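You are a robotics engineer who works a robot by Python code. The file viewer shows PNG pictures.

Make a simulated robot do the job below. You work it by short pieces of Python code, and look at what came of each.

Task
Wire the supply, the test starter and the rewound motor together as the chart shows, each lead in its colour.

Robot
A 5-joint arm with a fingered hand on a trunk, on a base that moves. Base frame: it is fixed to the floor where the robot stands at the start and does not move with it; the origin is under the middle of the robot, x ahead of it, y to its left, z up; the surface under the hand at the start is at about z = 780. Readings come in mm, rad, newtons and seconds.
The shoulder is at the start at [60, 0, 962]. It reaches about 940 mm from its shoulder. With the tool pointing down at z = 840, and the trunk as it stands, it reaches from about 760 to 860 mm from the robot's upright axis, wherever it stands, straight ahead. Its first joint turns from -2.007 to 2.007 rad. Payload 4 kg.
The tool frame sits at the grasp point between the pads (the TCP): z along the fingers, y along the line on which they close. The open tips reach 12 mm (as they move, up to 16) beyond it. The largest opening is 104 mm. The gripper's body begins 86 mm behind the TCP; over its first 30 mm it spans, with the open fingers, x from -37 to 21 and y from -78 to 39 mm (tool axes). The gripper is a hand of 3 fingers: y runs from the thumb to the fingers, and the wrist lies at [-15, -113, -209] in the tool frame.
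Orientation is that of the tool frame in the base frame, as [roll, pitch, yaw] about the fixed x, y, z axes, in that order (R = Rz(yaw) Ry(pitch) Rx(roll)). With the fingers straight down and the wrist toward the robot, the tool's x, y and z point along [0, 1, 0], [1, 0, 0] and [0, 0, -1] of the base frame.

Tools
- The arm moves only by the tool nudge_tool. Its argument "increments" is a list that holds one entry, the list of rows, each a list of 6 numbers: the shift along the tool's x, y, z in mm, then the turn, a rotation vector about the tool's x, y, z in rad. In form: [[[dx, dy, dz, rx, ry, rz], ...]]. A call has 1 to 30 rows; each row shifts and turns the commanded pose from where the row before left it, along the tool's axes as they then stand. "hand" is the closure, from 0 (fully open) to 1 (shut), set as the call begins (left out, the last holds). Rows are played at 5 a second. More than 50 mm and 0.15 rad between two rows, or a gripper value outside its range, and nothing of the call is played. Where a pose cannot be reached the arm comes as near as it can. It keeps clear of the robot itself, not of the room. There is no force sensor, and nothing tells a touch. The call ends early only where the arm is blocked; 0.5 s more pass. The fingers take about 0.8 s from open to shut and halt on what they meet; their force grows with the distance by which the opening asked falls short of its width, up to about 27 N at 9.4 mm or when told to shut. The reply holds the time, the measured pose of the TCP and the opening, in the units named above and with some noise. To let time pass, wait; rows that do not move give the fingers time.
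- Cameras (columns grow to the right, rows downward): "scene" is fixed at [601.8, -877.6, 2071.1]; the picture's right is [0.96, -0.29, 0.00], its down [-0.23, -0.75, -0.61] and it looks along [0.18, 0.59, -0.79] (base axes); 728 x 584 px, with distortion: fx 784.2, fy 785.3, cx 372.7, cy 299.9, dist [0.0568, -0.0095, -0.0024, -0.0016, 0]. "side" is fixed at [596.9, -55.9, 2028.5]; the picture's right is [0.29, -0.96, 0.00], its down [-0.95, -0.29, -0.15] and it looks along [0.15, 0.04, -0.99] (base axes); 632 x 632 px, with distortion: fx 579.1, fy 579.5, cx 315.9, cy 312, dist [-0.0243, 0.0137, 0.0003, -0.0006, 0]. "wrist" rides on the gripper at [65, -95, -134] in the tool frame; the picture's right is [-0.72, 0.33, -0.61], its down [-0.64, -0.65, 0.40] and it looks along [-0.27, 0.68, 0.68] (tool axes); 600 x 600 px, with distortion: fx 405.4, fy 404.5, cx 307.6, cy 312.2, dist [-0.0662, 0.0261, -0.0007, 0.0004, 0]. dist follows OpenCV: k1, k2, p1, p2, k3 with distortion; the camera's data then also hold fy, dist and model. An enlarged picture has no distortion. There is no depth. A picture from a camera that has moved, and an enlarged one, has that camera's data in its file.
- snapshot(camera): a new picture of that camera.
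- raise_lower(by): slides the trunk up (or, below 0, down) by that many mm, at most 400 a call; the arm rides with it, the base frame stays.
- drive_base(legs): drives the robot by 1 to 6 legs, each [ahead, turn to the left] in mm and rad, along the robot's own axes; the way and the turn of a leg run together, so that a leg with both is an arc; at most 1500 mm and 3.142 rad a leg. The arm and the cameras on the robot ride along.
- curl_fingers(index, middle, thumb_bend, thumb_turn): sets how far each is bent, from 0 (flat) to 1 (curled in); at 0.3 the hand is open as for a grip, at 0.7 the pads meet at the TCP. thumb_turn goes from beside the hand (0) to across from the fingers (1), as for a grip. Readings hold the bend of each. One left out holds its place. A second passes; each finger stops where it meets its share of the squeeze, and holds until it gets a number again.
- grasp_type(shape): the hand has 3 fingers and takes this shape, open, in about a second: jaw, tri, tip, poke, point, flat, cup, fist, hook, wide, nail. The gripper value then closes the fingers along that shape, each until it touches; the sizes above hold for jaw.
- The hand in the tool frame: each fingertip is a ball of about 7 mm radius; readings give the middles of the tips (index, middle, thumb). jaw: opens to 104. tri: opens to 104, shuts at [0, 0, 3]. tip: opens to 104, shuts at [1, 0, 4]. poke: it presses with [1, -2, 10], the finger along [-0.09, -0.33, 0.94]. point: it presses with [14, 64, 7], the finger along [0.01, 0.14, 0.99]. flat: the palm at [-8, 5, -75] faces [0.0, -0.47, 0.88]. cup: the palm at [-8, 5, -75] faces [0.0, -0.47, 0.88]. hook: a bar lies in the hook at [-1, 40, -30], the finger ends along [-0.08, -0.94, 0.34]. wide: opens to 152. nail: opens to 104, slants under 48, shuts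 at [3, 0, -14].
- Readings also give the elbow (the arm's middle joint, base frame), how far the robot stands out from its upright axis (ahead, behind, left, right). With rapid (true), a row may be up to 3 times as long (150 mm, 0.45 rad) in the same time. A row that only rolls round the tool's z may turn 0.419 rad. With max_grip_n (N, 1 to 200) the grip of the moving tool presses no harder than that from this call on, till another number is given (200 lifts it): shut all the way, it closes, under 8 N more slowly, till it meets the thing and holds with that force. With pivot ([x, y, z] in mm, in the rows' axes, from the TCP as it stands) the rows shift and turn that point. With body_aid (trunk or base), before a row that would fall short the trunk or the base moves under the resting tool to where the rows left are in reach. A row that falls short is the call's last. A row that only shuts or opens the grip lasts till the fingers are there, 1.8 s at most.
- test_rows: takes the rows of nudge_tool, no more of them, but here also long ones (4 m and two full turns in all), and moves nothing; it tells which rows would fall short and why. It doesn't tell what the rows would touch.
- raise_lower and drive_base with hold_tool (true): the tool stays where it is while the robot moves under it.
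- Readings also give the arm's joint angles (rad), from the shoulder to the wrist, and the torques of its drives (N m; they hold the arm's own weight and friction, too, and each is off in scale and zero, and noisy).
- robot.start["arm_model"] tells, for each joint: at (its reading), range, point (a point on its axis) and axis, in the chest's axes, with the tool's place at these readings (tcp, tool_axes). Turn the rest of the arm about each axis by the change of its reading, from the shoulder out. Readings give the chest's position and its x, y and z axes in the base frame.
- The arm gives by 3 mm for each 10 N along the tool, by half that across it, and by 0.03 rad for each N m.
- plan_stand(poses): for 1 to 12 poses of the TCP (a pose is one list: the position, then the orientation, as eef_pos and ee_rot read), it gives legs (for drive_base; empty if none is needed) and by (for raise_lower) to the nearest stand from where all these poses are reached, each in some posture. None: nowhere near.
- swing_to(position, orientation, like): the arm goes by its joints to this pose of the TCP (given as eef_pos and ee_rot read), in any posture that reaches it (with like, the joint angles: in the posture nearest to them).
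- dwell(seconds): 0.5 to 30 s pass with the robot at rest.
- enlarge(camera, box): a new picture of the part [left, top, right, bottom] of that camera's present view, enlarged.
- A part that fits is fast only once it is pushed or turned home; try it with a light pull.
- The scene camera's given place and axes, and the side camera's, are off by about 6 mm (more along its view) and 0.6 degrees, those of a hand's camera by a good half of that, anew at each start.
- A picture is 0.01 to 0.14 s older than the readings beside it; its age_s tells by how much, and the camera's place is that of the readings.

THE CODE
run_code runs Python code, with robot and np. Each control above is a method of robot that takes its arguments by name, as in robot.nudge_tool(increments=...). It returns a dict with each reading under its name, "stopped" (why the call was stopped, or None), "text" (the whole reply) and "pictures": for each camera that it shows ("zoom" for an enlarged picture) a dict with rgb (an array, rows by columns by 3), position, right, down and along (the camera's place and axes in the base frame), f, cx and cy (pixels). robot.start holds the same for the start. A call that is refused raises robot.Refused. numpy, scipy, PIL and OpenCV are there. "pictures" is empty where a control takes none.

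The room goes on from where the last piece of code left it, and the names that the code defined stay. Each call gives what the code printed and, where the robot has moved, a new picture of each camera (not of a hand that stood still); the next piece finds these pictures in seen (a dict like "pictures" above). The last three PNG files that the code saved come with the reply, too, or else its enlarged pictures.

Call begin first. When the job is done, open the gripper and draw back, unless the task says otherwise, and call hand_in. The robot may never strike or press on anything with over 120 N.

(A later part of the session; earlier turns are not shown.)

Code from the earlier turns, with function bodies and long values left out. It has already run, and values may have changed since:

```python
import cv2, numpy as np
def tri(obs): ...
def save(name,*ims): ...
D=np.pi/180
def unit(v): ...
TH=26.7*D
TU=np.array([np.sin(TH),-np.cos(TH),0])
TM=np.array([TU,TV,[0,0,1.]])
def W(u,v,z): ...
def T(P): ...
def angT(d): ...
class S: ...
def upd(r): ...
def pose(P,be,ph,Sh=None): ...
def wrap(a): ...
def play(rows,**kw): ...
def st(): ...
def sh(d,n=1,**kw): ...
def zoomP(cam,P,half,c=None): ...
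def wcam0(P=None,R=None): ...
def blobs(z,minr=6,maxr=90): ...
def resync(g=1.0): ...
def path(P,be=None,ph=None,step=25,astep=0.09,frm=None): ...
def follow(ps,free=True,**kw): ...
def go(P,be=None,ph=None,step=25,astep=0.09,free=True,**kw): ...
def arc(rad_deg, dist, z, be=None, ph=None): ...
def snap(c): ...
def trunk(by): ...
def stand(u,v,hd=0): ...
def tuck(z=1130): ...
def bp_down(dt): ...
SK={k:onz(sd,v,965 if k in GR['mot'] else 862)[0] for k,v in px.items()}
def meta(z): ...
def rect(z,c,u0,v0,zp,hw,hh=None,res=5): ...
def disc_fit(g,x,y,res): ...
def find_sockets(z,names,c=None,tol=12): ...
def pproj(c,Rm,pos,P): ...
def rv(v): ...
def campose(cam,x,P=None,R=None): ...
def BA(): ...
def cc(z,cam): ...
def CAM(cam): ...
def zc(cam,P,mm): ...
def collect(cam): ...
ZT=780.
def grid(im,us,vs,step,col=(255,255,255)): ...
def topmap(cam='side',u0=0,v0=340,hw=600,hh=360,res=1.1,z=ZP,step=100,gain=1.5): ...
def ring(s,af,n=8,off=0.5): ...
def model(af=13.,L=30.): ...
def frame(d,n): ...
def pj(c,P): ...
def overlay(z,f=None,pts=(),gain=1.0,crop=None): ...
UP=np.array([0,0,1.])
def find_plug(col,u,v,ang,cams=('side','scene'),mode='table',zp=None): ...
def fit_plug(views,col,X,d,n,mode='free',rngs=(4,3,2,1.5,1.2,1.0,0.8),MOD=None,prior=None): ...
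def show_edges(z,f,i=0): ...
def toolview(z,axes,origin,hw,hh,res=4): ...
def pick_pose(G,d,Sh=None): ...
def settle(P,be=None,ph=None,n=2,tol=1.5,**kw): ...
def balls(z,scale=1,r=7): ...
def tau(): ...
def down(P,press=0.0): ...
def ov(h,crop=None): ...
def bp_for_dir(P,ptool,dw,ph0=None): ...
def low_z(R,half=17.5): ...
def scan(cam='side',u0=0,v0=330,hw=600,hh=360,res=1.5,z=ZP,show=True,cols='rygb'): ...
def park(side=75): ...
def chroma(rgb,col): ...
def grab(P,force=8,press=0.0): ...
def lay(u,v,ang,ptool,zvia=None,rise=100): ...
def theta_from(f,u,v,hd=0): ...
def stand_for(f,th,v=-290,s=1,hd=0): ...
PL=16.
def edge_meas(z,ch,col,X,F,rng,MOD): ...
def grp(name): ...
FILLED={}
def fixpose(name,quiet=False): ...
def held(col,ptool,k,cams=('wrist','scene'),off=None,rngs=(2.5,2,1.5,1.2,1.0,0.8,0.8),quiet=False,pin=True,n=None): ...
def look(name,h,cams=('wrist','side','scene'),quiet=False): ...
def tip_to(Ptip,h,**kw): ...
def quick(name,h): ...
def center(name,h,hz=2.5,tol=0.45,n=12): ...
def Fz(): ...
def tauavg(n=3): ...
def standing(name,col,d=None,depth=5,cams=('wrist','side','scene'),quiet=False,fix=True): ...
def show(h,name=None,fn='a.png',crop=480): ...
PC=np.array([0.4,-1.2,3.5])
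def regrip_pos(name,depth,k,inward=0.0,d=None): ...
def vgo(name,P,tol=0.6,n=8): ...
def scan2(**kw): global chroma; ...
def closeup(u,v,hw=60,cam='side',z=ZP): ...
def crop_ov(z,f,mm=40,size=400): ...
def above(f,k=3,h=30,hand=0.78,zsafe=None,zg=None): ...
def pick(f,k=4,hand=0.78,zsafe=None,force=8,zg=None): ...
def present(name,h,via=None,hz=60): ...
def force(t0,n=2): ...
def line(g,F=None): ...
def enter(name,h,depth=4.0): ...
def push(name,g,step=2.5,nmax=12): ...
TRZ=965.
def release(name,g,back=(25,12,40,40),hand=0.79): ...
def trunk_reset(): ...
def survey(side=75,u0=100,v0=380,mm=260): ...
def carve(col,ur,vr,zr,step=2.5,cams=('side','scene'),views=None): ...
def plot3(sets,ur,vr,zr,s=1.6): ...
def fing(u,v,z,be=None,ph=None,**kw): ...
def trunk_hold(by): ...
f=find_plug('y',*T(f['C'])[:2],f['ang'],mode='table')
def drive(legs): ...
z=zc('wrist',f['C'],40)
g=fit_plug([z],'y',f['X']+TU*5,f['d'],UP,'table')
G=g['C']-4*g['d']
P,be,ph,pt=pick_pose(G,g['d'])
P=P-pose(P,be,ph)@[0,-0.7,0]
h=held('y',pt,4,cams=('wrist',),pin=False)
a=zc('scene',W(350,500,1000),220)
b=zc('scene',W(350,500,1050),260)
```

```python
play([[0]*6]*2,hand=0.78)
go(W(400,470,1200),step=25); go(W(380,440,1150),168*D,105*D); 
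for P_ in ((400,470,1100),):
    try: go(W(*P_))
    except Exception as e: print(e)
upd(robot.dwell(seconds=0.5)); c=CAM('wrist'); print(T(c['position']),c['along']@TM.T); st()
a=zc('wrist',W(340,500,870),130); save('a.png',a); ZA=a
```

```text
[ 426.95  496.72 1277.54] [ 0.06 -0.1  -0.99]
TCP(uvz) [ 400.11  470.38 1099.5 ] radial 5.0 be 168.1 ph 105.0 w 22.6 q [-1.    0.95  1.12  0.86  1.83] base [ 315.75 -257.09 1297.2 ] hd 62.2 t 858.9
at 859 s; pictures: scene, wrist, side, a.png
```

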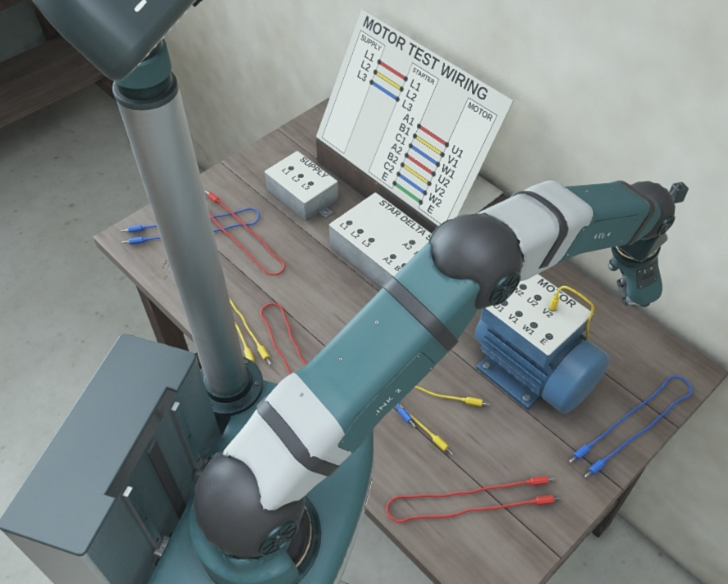

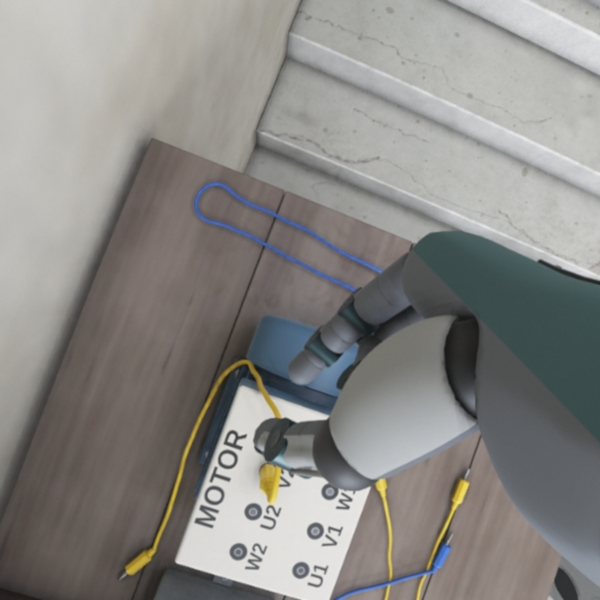

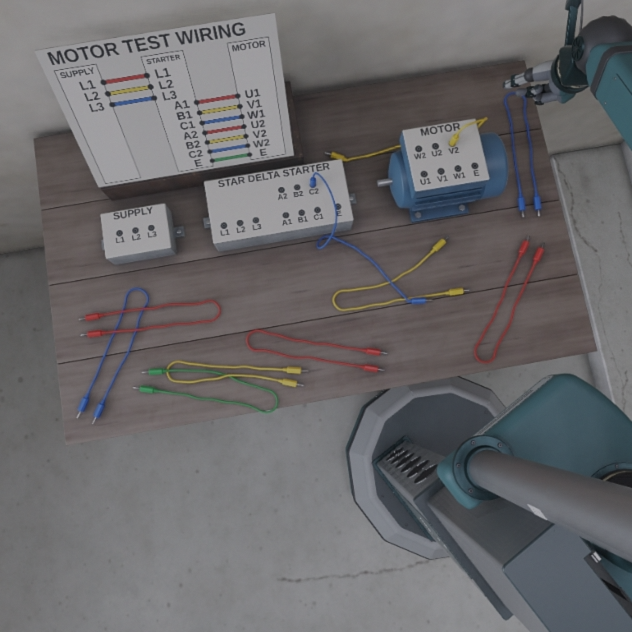

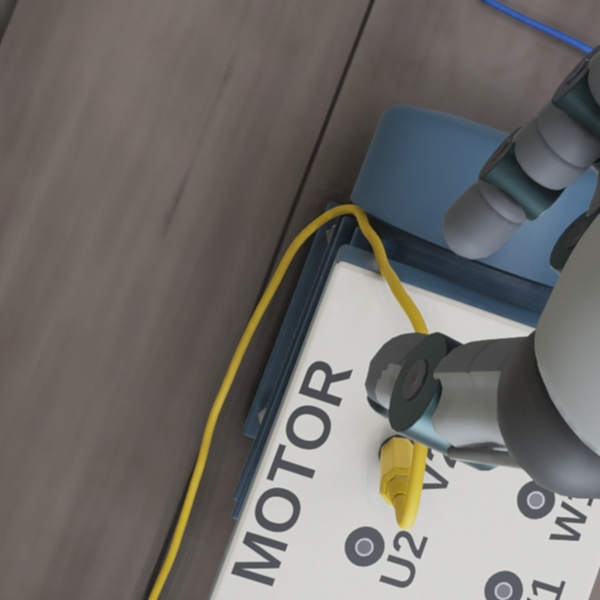

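```python
go(W(330,330,1150)); b45,f45=bp_down([1,0,1]); go(W(280,380,1090),b45,f45); trunk_hold(TRZ+60-S.C[2]); st()
def goto_grip(name,depth,k,back=30,up=25,hand=0.76):
    P=regrip_pos(name,depth,k,0.3); 
    for i in range(2):
        R=pose(P,S.be,S.ph); hdir=unit(R[:,2]*[1,1,0]); P=SK[name]+[0,0,PL-depth+15+k]+0.3*hdir-R@PC
    go(P-hdir*back+[0,0,up],hand=hand,step=12); go(P-hdir*10+[0,0,5],step=8); vgo(name,P); return P
P=goto_grip('V2',16,5); g=standing('V2','y',depth=16); show(g,'V2')
```

```text
TCP(uvz) [ 279.78  380.23 1090.5 ] radial -10.3 be 124.3 ph -59.1 w 22.6 q [-1.27  0.18  1.79  0.2  -1.03] base [ 314.9  -257.22 1027.2 ] hd 62.2 t 873.3
vgo 0 [-0.46  0.36 -0.48]
V2 depth 15.6 tilt [-0.02 -0.16] k 4.3 off [ 0.45 -1.7  -0.44] [85, 7, 33] 119 w 24.2
at 878 s; pictures: scene, wrist, side, a.png
```

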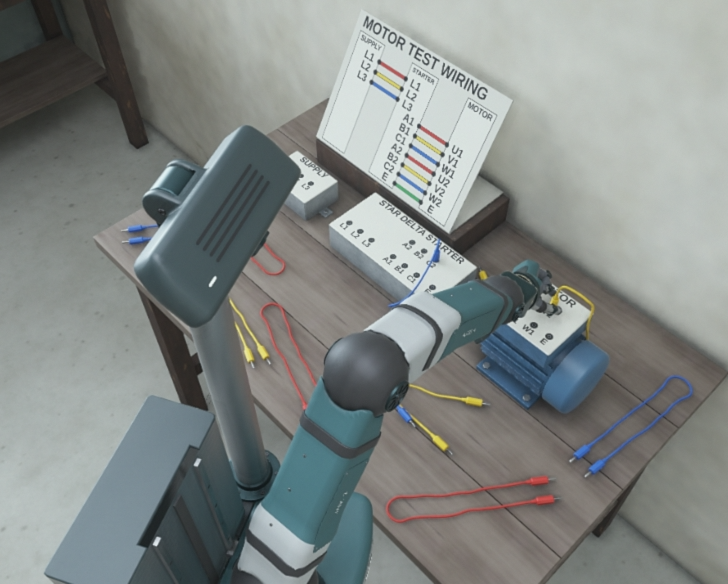

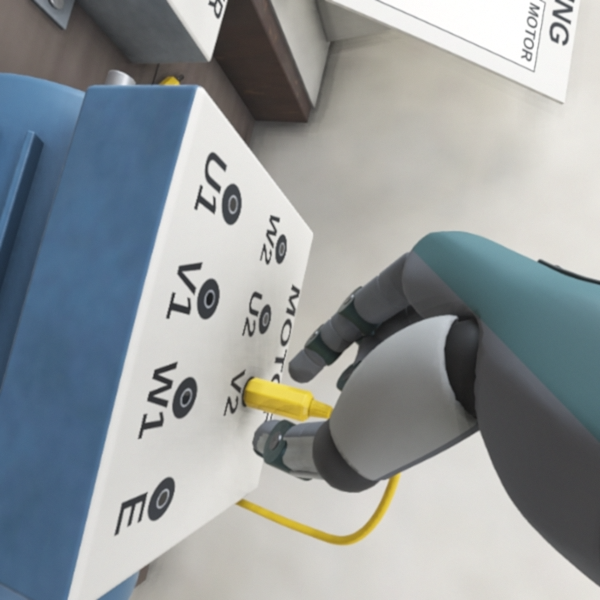

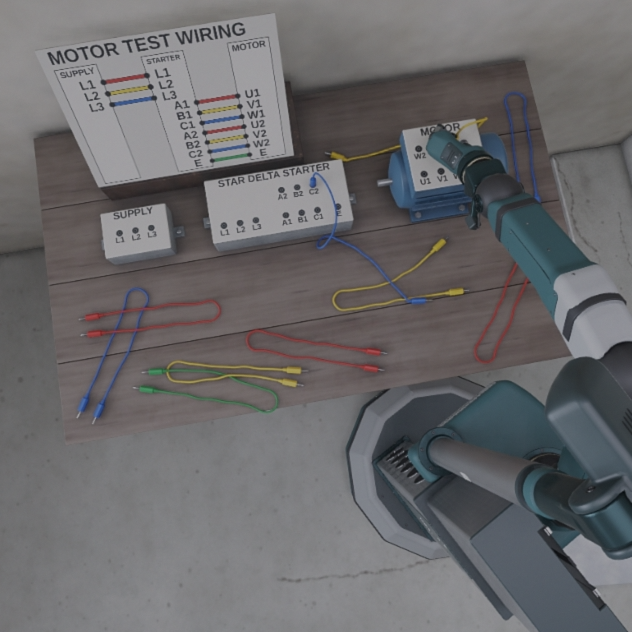

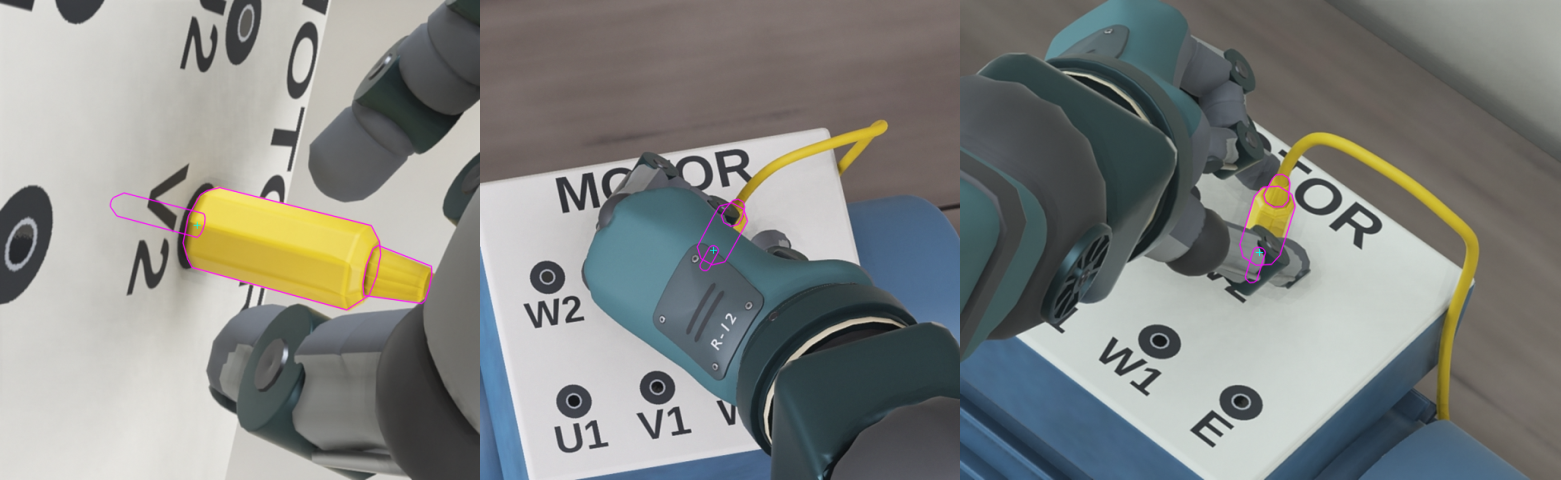

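```python
play([[0]*6]*4,hand=1.0,max_grip_n=16); g=standing('V2','y',depth=15.8,quiet=True); line(g); t0=tauavg(2)
for i in range(9):
    trunk(2.5); F=force(t0,1); g=standing('V2','y',d=g['d'],depth=g['depth']-1.5,quiet=True); line(g,F)
    if g['depth']<4 or np.hypot(g['off'][0],g['off'][2])>3.5 or g['k']>11: break
show(g,'V2')
```

```text
depth 15.4 tilt [1.1 0.4] k 5.2 off [ 2.  -2.2 -1.9] [57, 0, 21] 76 w 9.7 F None give 0.5
  depth 15.5 tilt [-0.2  0.7] k 5.4 off [ 1.5 -2.4 -1.4] [56, 3, 23] 79 w 7.9 F [ 0.3 -4.5 -5.1] give -1.8
  depth 14.0 tilt [-0.3  0.7] k 5.9 off [ 1.3 -2.8 -1.2] [56, 2, 21] 76 w 9.2 F [-0.6 -3.9 -7.7] give -2.3
  depth 12.8 tilt [-0.2  1. ] k 6.8 off [ 1.4 -2.6 -1.3] [56, 0, 22] 77 w 9.2 F [-0.4 -3.5 -8.9] give -2.7
  depth 7.3 tilt [-0.5  1.2] k 5.8 off [ 0.6 -2.  -0.5] [55, 4, 22] 77 w 7.6 F [-1.5 -3.6 -3.4] give -0.8
  depth 4.0 tilt [-0.4  2.2] k 5.2 off [ 1.1 -2.1 -0.9] [62, 1, 21] 81 w 8.5 F [-2.7 -2.6 -1.3] give -0.5
  depth 1.0 tilt [-0.2  1.3] k 4.8 off [ 0.5 -1.8 -0.4] [61, 5, 22] 86 w 8.1 F [-1.6 -3.6  0.3] give -0.4
at 894 s; pictures: scene, wrist, side, a.png
```

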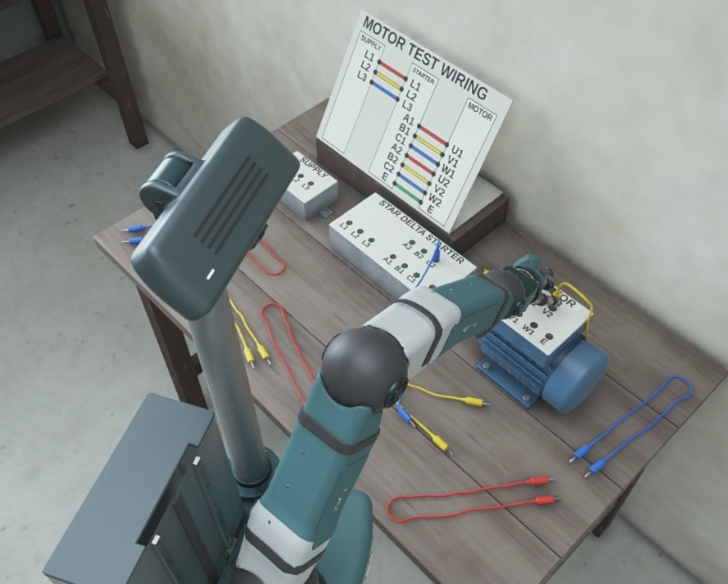

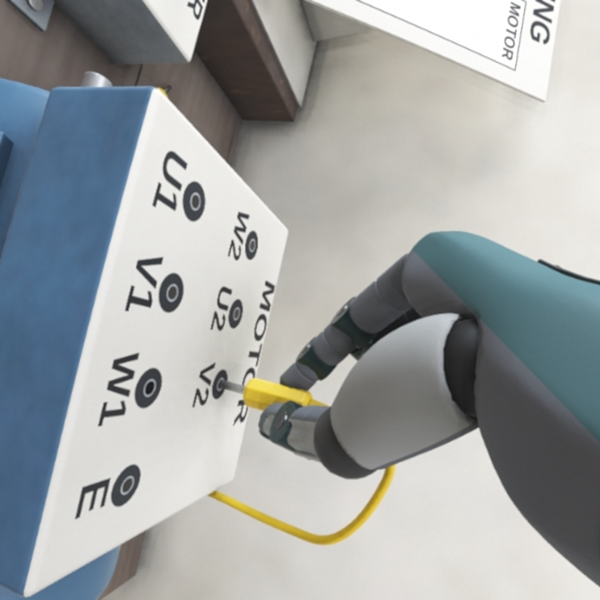

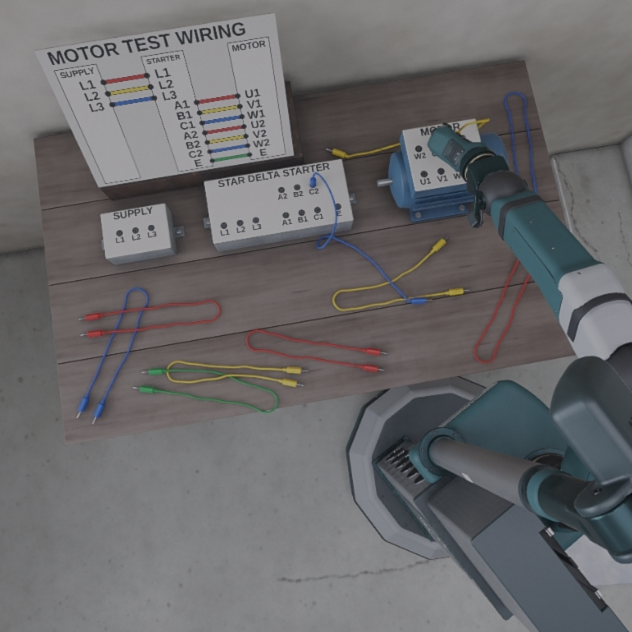

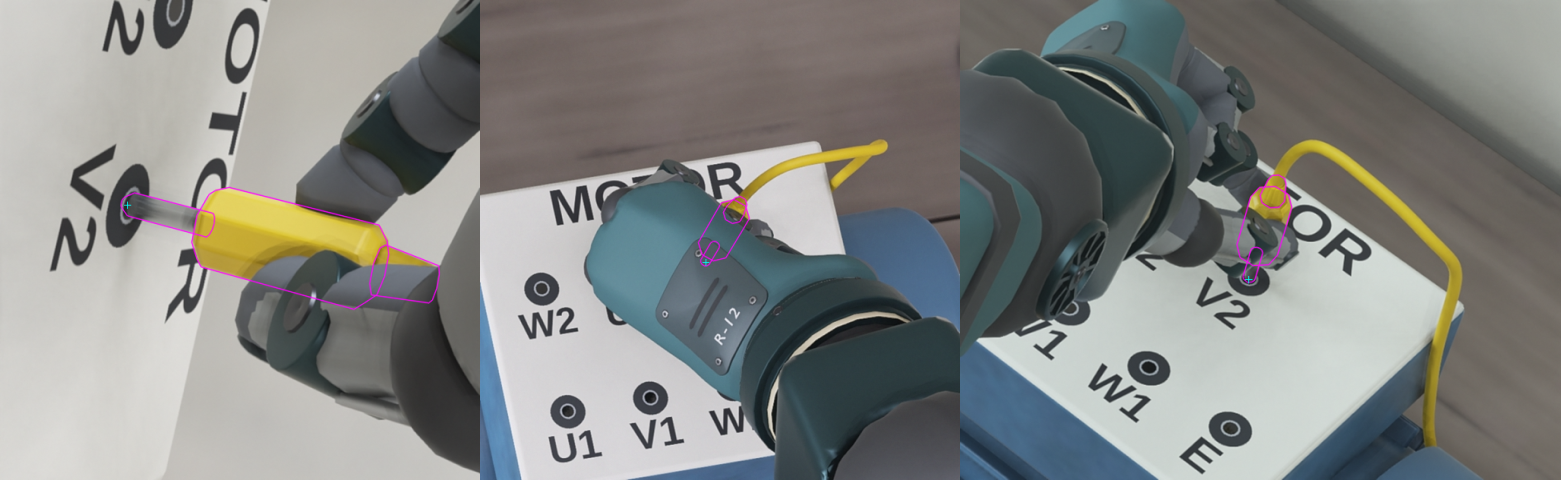

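```python
FILLED.pop('V2'); trunk(35); h=held('y',g['pt'],g['k'],cams=('wrist','scene'),off=g['off'])
def chk():
    if S.w<3.5: raise Exception('plug lost, width %.1f'%S.w)
go(W(400,560,1045),step=10); go(W(440,600,1045),step=8); chk(); a=zc('scene',W(380,520,930),200); b=zc('side',W(380,520,900),220)
save('a.png',a,np.clip(b['rgb']*1.5,0,255)); st()
```

```text
held: theta 46.7 pt [0.69 0.03 0.73] k 4.4 off [ 1.01 -2.26 -0.86] tt [25.29 -1.17 28.41] [62, 21] 83 dil [-0.14  0.17]
TCP(uvz) [ 441.07  601.67 1046.2 ] radial 3.4 be 124.4 ph -59.5 w 8.6 q [-1.03  0.96  0.79  0.41 -1.04] base [ 315.49 -256.51 1069.2 ] hd 62.2 t 901.4
at 902 s; pictures: scene, wrist, side, a.png
```

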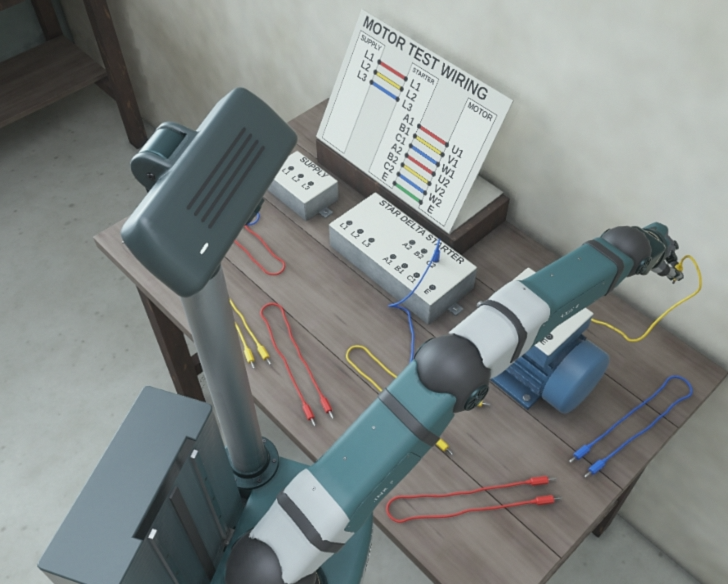

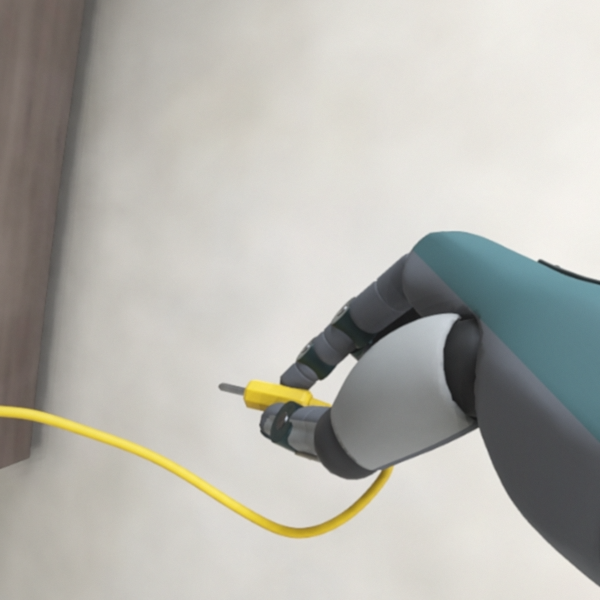

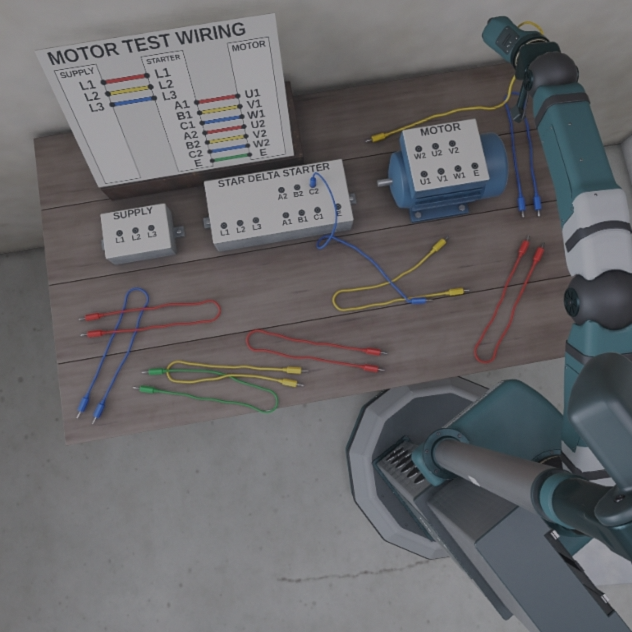

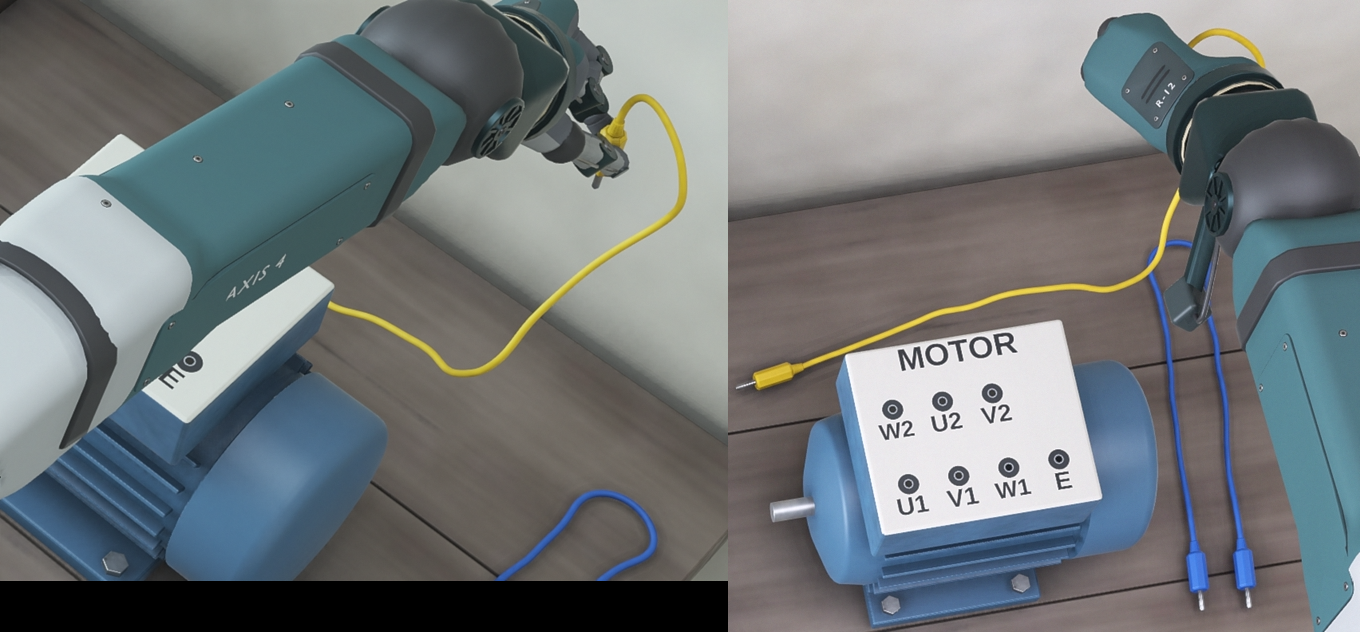

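```python
go(W(330,580,1070),step=12); trunk(200); chk(); trunk(195); chk()
go(W(120,520,1490),step=12); chk(); upd(robot.dwell(seconds=1)); go(W(115,400,1530),step=12); go(W(130,270,1530),step=12); chk()
trunk_hold(-230); upd(robot.dwell(seconds=2)); st(); h=held('y',h['pt'],h['k'],cams=('wrist',),off=h['off'])
```

```text
TCP(uvz) [ 129.84  270.17 1530.8 ] radial -27.8 be 124.3 ph -59.1 w 8.6 q [-1.57 -0.    1.36  0.81 -1.03] base [ 315.35 -257.67 1239.3 ] hd 62.2 t 927.0
held: theta 46.8 pt [ 0.68 -0.01  0.73] k 4.4 off [ 0.67 -2.23 -0.66] tt [24.92 -2.56 28.63] [78] 78 dil [-0.12]
at 927 s; pictures: scene, wrist, side, 1263_zoom.png
```

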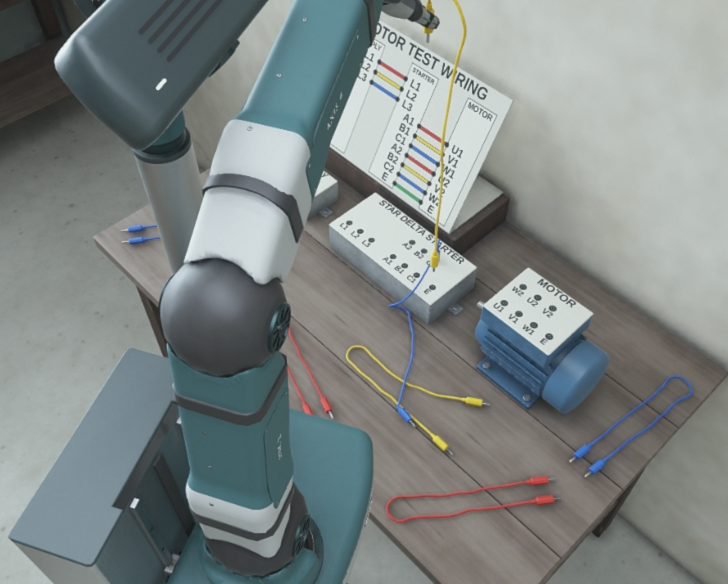

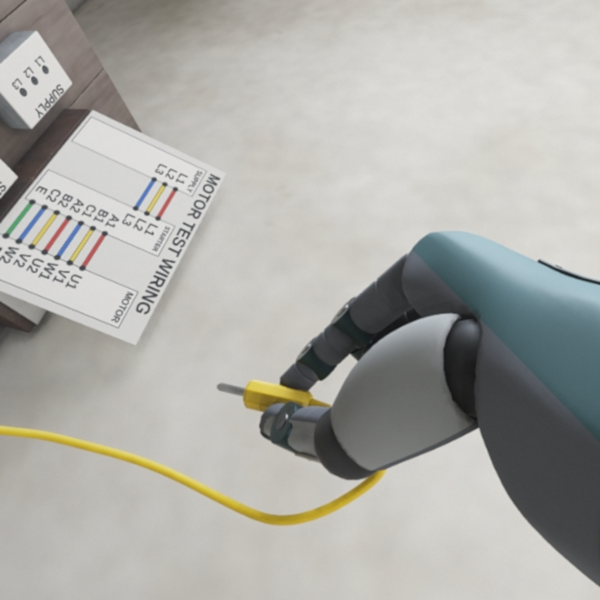

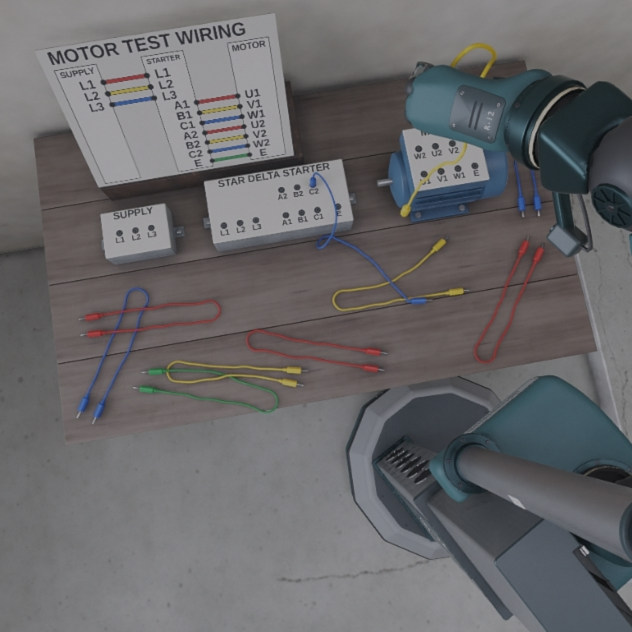

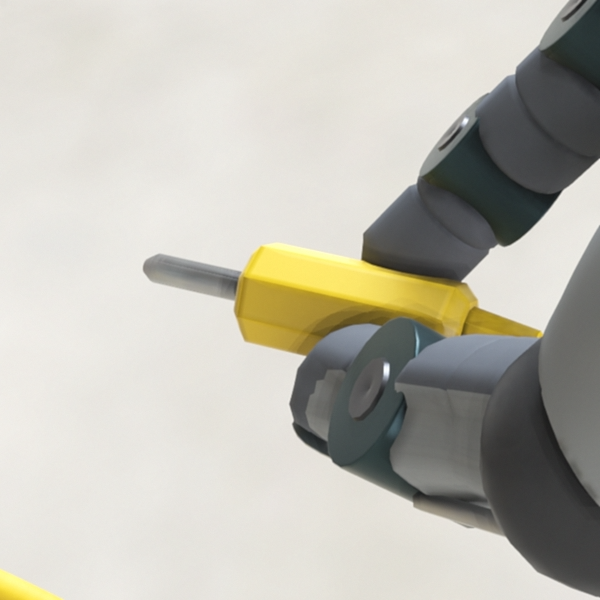

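```python
Hp,_=tri([(CAM('side'),[406,209]),(CAM('scene'),[435,260])]); o=T(Hp)-T(S.P); print(T(Hp),o)
def touch_at(u,v,o,dz=0,**kw): return go(W(u-o[0],v-o[1],ZT+31-o[2]+dz),**kw)
touch_at(168,312,o,12,step=15); upd(robot.dwell(seconds=1.5))
P0=T(S.Pc); m=np.array([0.72,-0.69,0])
go(W(*(P0+m*12+[0,0,-16])),step=4); go(W(*(P0+m*70+[0,0,-55])),step=6); a=zc('scene',W(180,290,850),180)
go(W(*(P0+m*110+[0,0,-130])),step=8); b=zc('scene',W(180,290,850),180); chk(); save('a.png',a,b); st()
```

```text
[ 167.56  287.02 1094.19] [  37.72   16.85 -436.61]
TCP(uvz) [ 211.51  219.35 1130.5 ] radial -22.0 be 124.4 ph -59.3 w 7.6 q [-1.47  0.12  2.46 -0.42 -1.03] base [ 315.35 -257.67 1239.3 ] hd 62.2 t 939.7
at 940 s; pictures: scene, wrist, side, a.png
```

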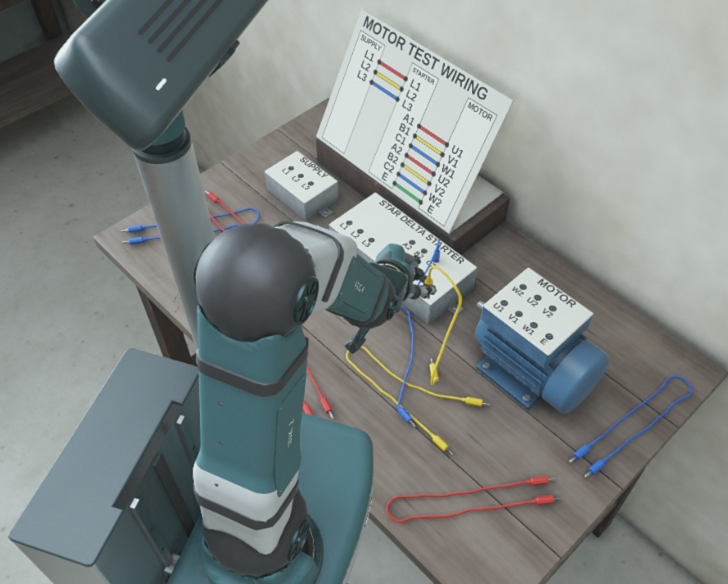

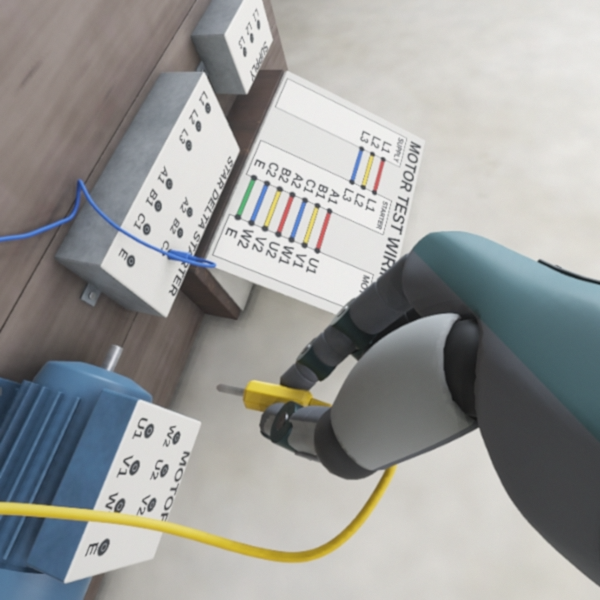

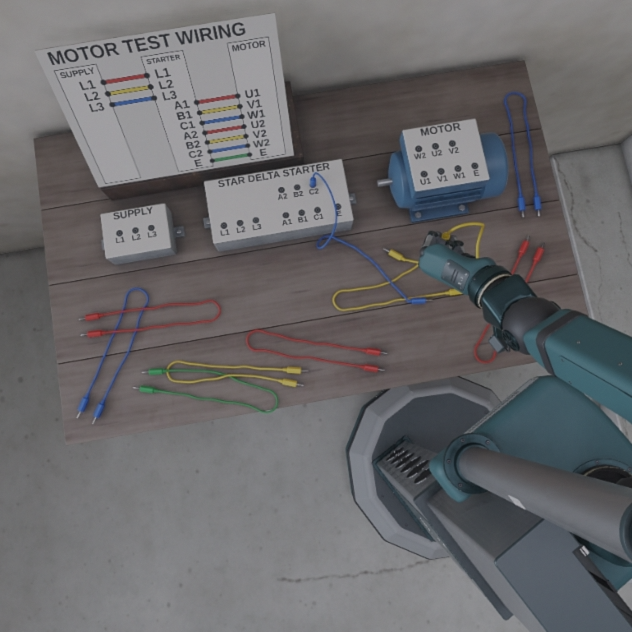

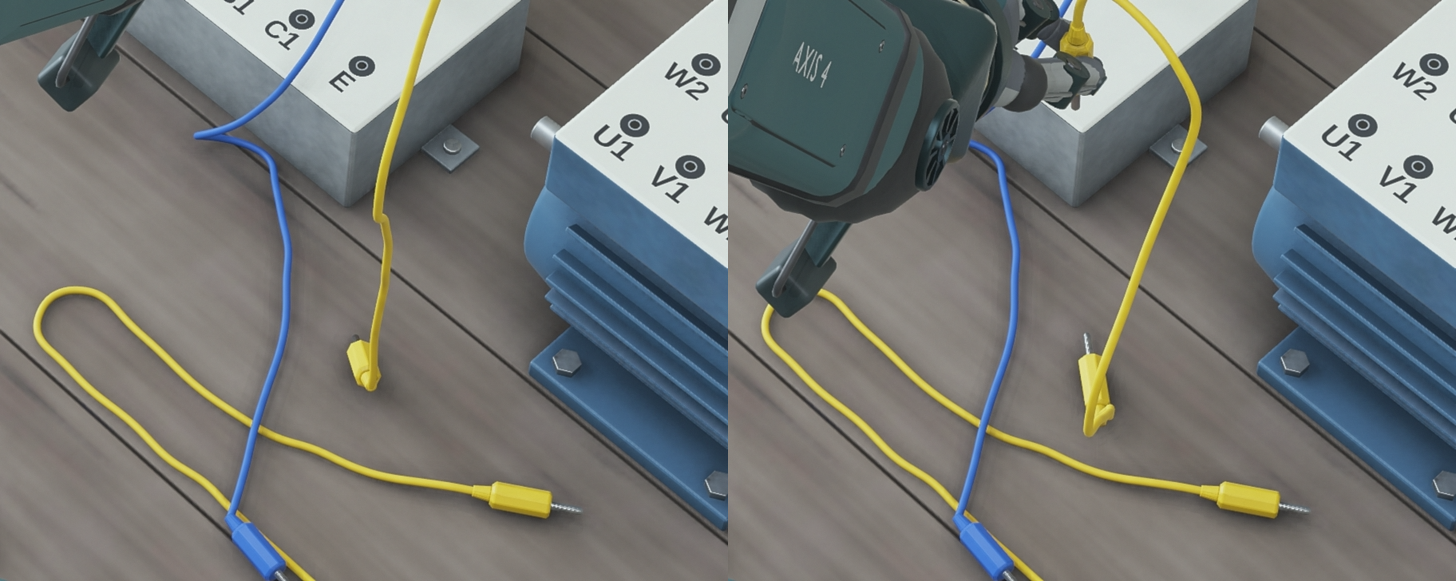

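```python
trunk(-70); go(W(140,270,1040),step=12); trunk_hold(TRZ+15-S.C[2]); go(W(10,370,1010),step=12); chk()
tip_to(SK['B2']+[0,0,75],h,step=12); tip_to(SK['B2']+[0,0,12],h,step=12); chk()
h=look('B2',h); show(h,'B2'); save('c.png',zc('scene',W(120,370,880),220))
```

```text
Traceback (most recent call last):
  File "code70", line 2, in <module>
    trunk(-70); go(W(140,270,1040),step=12); trunk_hold(TRZ+15-S.C[2]); go(W(10,370,1010),step=12); chk()
                                                                                                    ~~~^^
  File "code67", line 4, in chk
    if S.w<3.5: raise Exception('plug lost, width %.1f'%S.w)
                ^^^^^^^^^^^^^^^^^^^^^^^^^^^^^^^^^^^^^^^^^^^^
Exception: plug lost, width 0.0
at 954 s; pictures: scene, wrist, side
```

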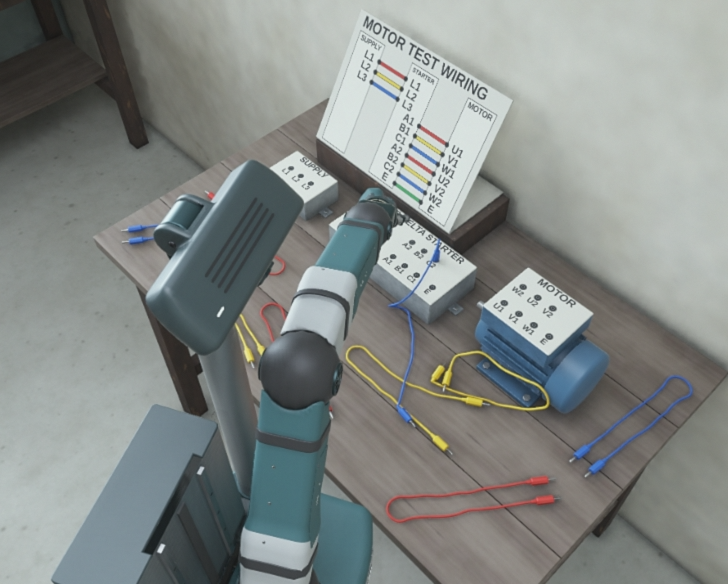

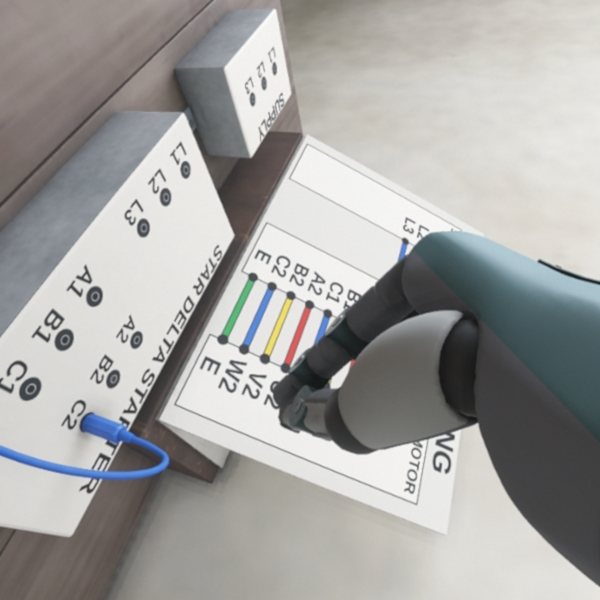

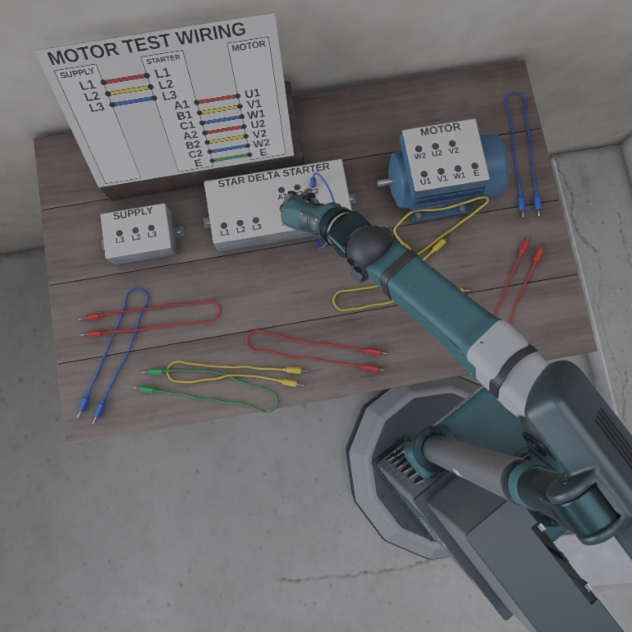

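```python
play([[0]*6]*2,hand=0.78,max_grip_n=8); go(W(30,300,1100)); tuck(); 
drive([[-150,0]]); drive([[0,wrap(TH-S.hd)]]); st(); park(-70)
fd,im=scan2(u0=200,v0=300,hw=300,hh=200); print(fd)
save('a.png',closeup(225,285,70),closeup(225,285,70,'scene')); save('b.png',im)
```

```text
TCP(uvz) [ 179.34  231.28 1133.3 ] radial 1.3 be 134.8 ph -0.3 w 22.6 q [ 0.03 -0.11  1.78  0.68 -0.01] base [ 182.99 -327.21  979.7 ] hd -0.5 t 969.2
[('r', 477.4, 251.3, 37.0), ('y', 222.5, 291.2, 151.0), ('y', 292.3, 290.2, 50.0), ('y', 203.1, 284.0, -13.0), ('y', 306.9, 180.2, 91.0), ('b', 222.2, 174.4, 97.0)]
at 973 s; pictures: scene, wrist, side, a.png, b.png
```

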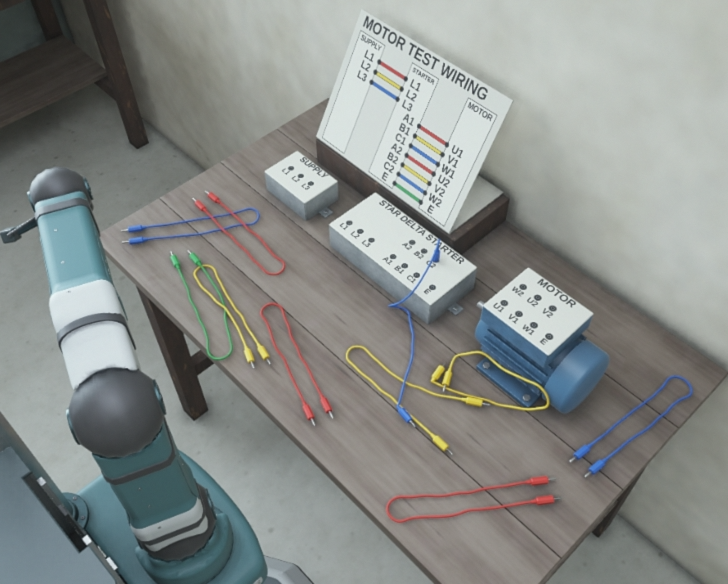

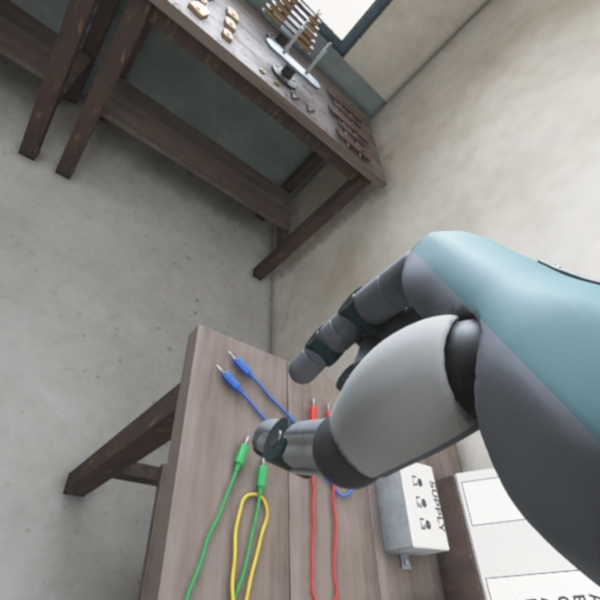

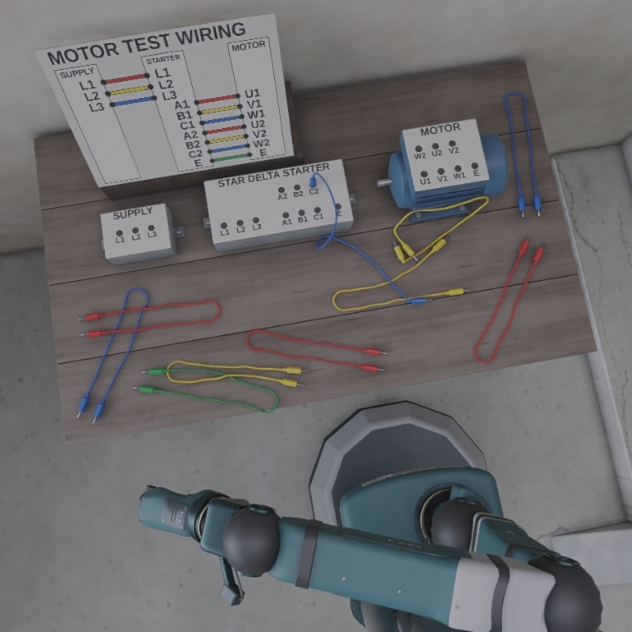

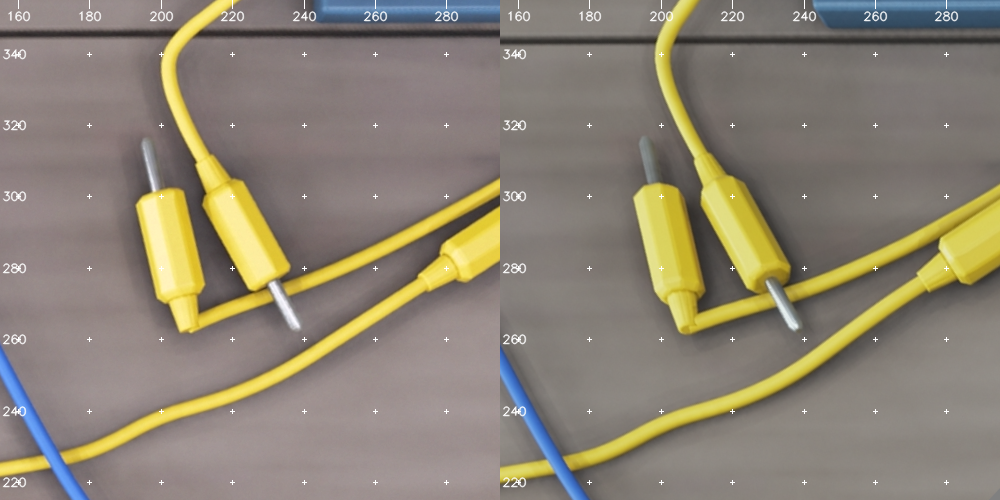

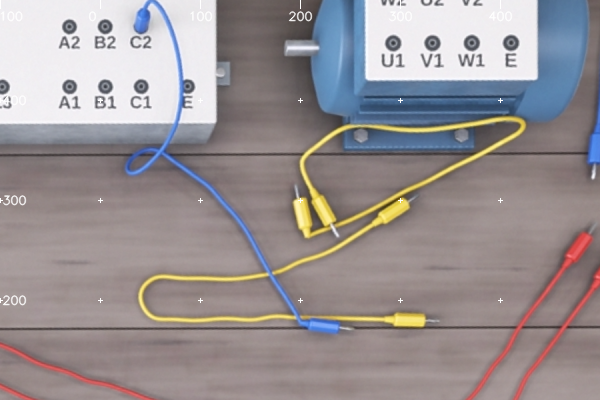

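```python
f=find_plug('y',202,286,-8,mode='table'); f2=find_plug('y',224,290,152,mode='free')
tuck(); upd(robot.grasp_type(shape='poke')); FT=np.array(S.r['fingertips'][0]); print(FT)
c0=T(f['C']); fing(c0[0]+1,c0[1]+3,950,128*D,0); fing(c0[0]+1,c0[1]+3,815,step=20); fing(c0[0]+1,c0[1]+3,804,step=5); t0=tauavg(2)
for z_ in (801,799,797.5,796):
    fing(c0[0]+1,c0[1]+3,z_,step=2,free=False); F=force(t0,1); print(z_,S.err,F)
    if F[2]>1.8: break
a=zc('wrist',f['C'],50)
fing(c0[0]-27,c0[1]-1,z_,step=3,free=False); print(S.err,force(t0,1)); b=zc('wrist',f['C'],50)
fing(c0[0]-27,c0[1]-1,830,step=10); save('a.png',a,b,zc('wrist',f['C'],50))
```

```text
y C [202.55 285.94 786.5 ] ang -12.9 pitch 0.0 [79, 70] 149 med 0.10 bias 0.21
y C [223.22 289.79 786.71] ang 151.2 pitch 0.9 [77, 29] 100 med 0.07 bias -0.15
[-0.1 12.5  6. ]
801 [-0.87  0.11  1.56] [-0.39  0.03 -0.11]
799 [-0.87  1.    1.26] [-0.11 -0.54  0.47]
797.5 [-0.69  0.24  1.86] [0.36 1.88 1.97]
[-1.48 -0.4  -0.24] [-0.04 -0.91  0.92]
at 994 s; pictures: scene, wrist, side, a.png
```

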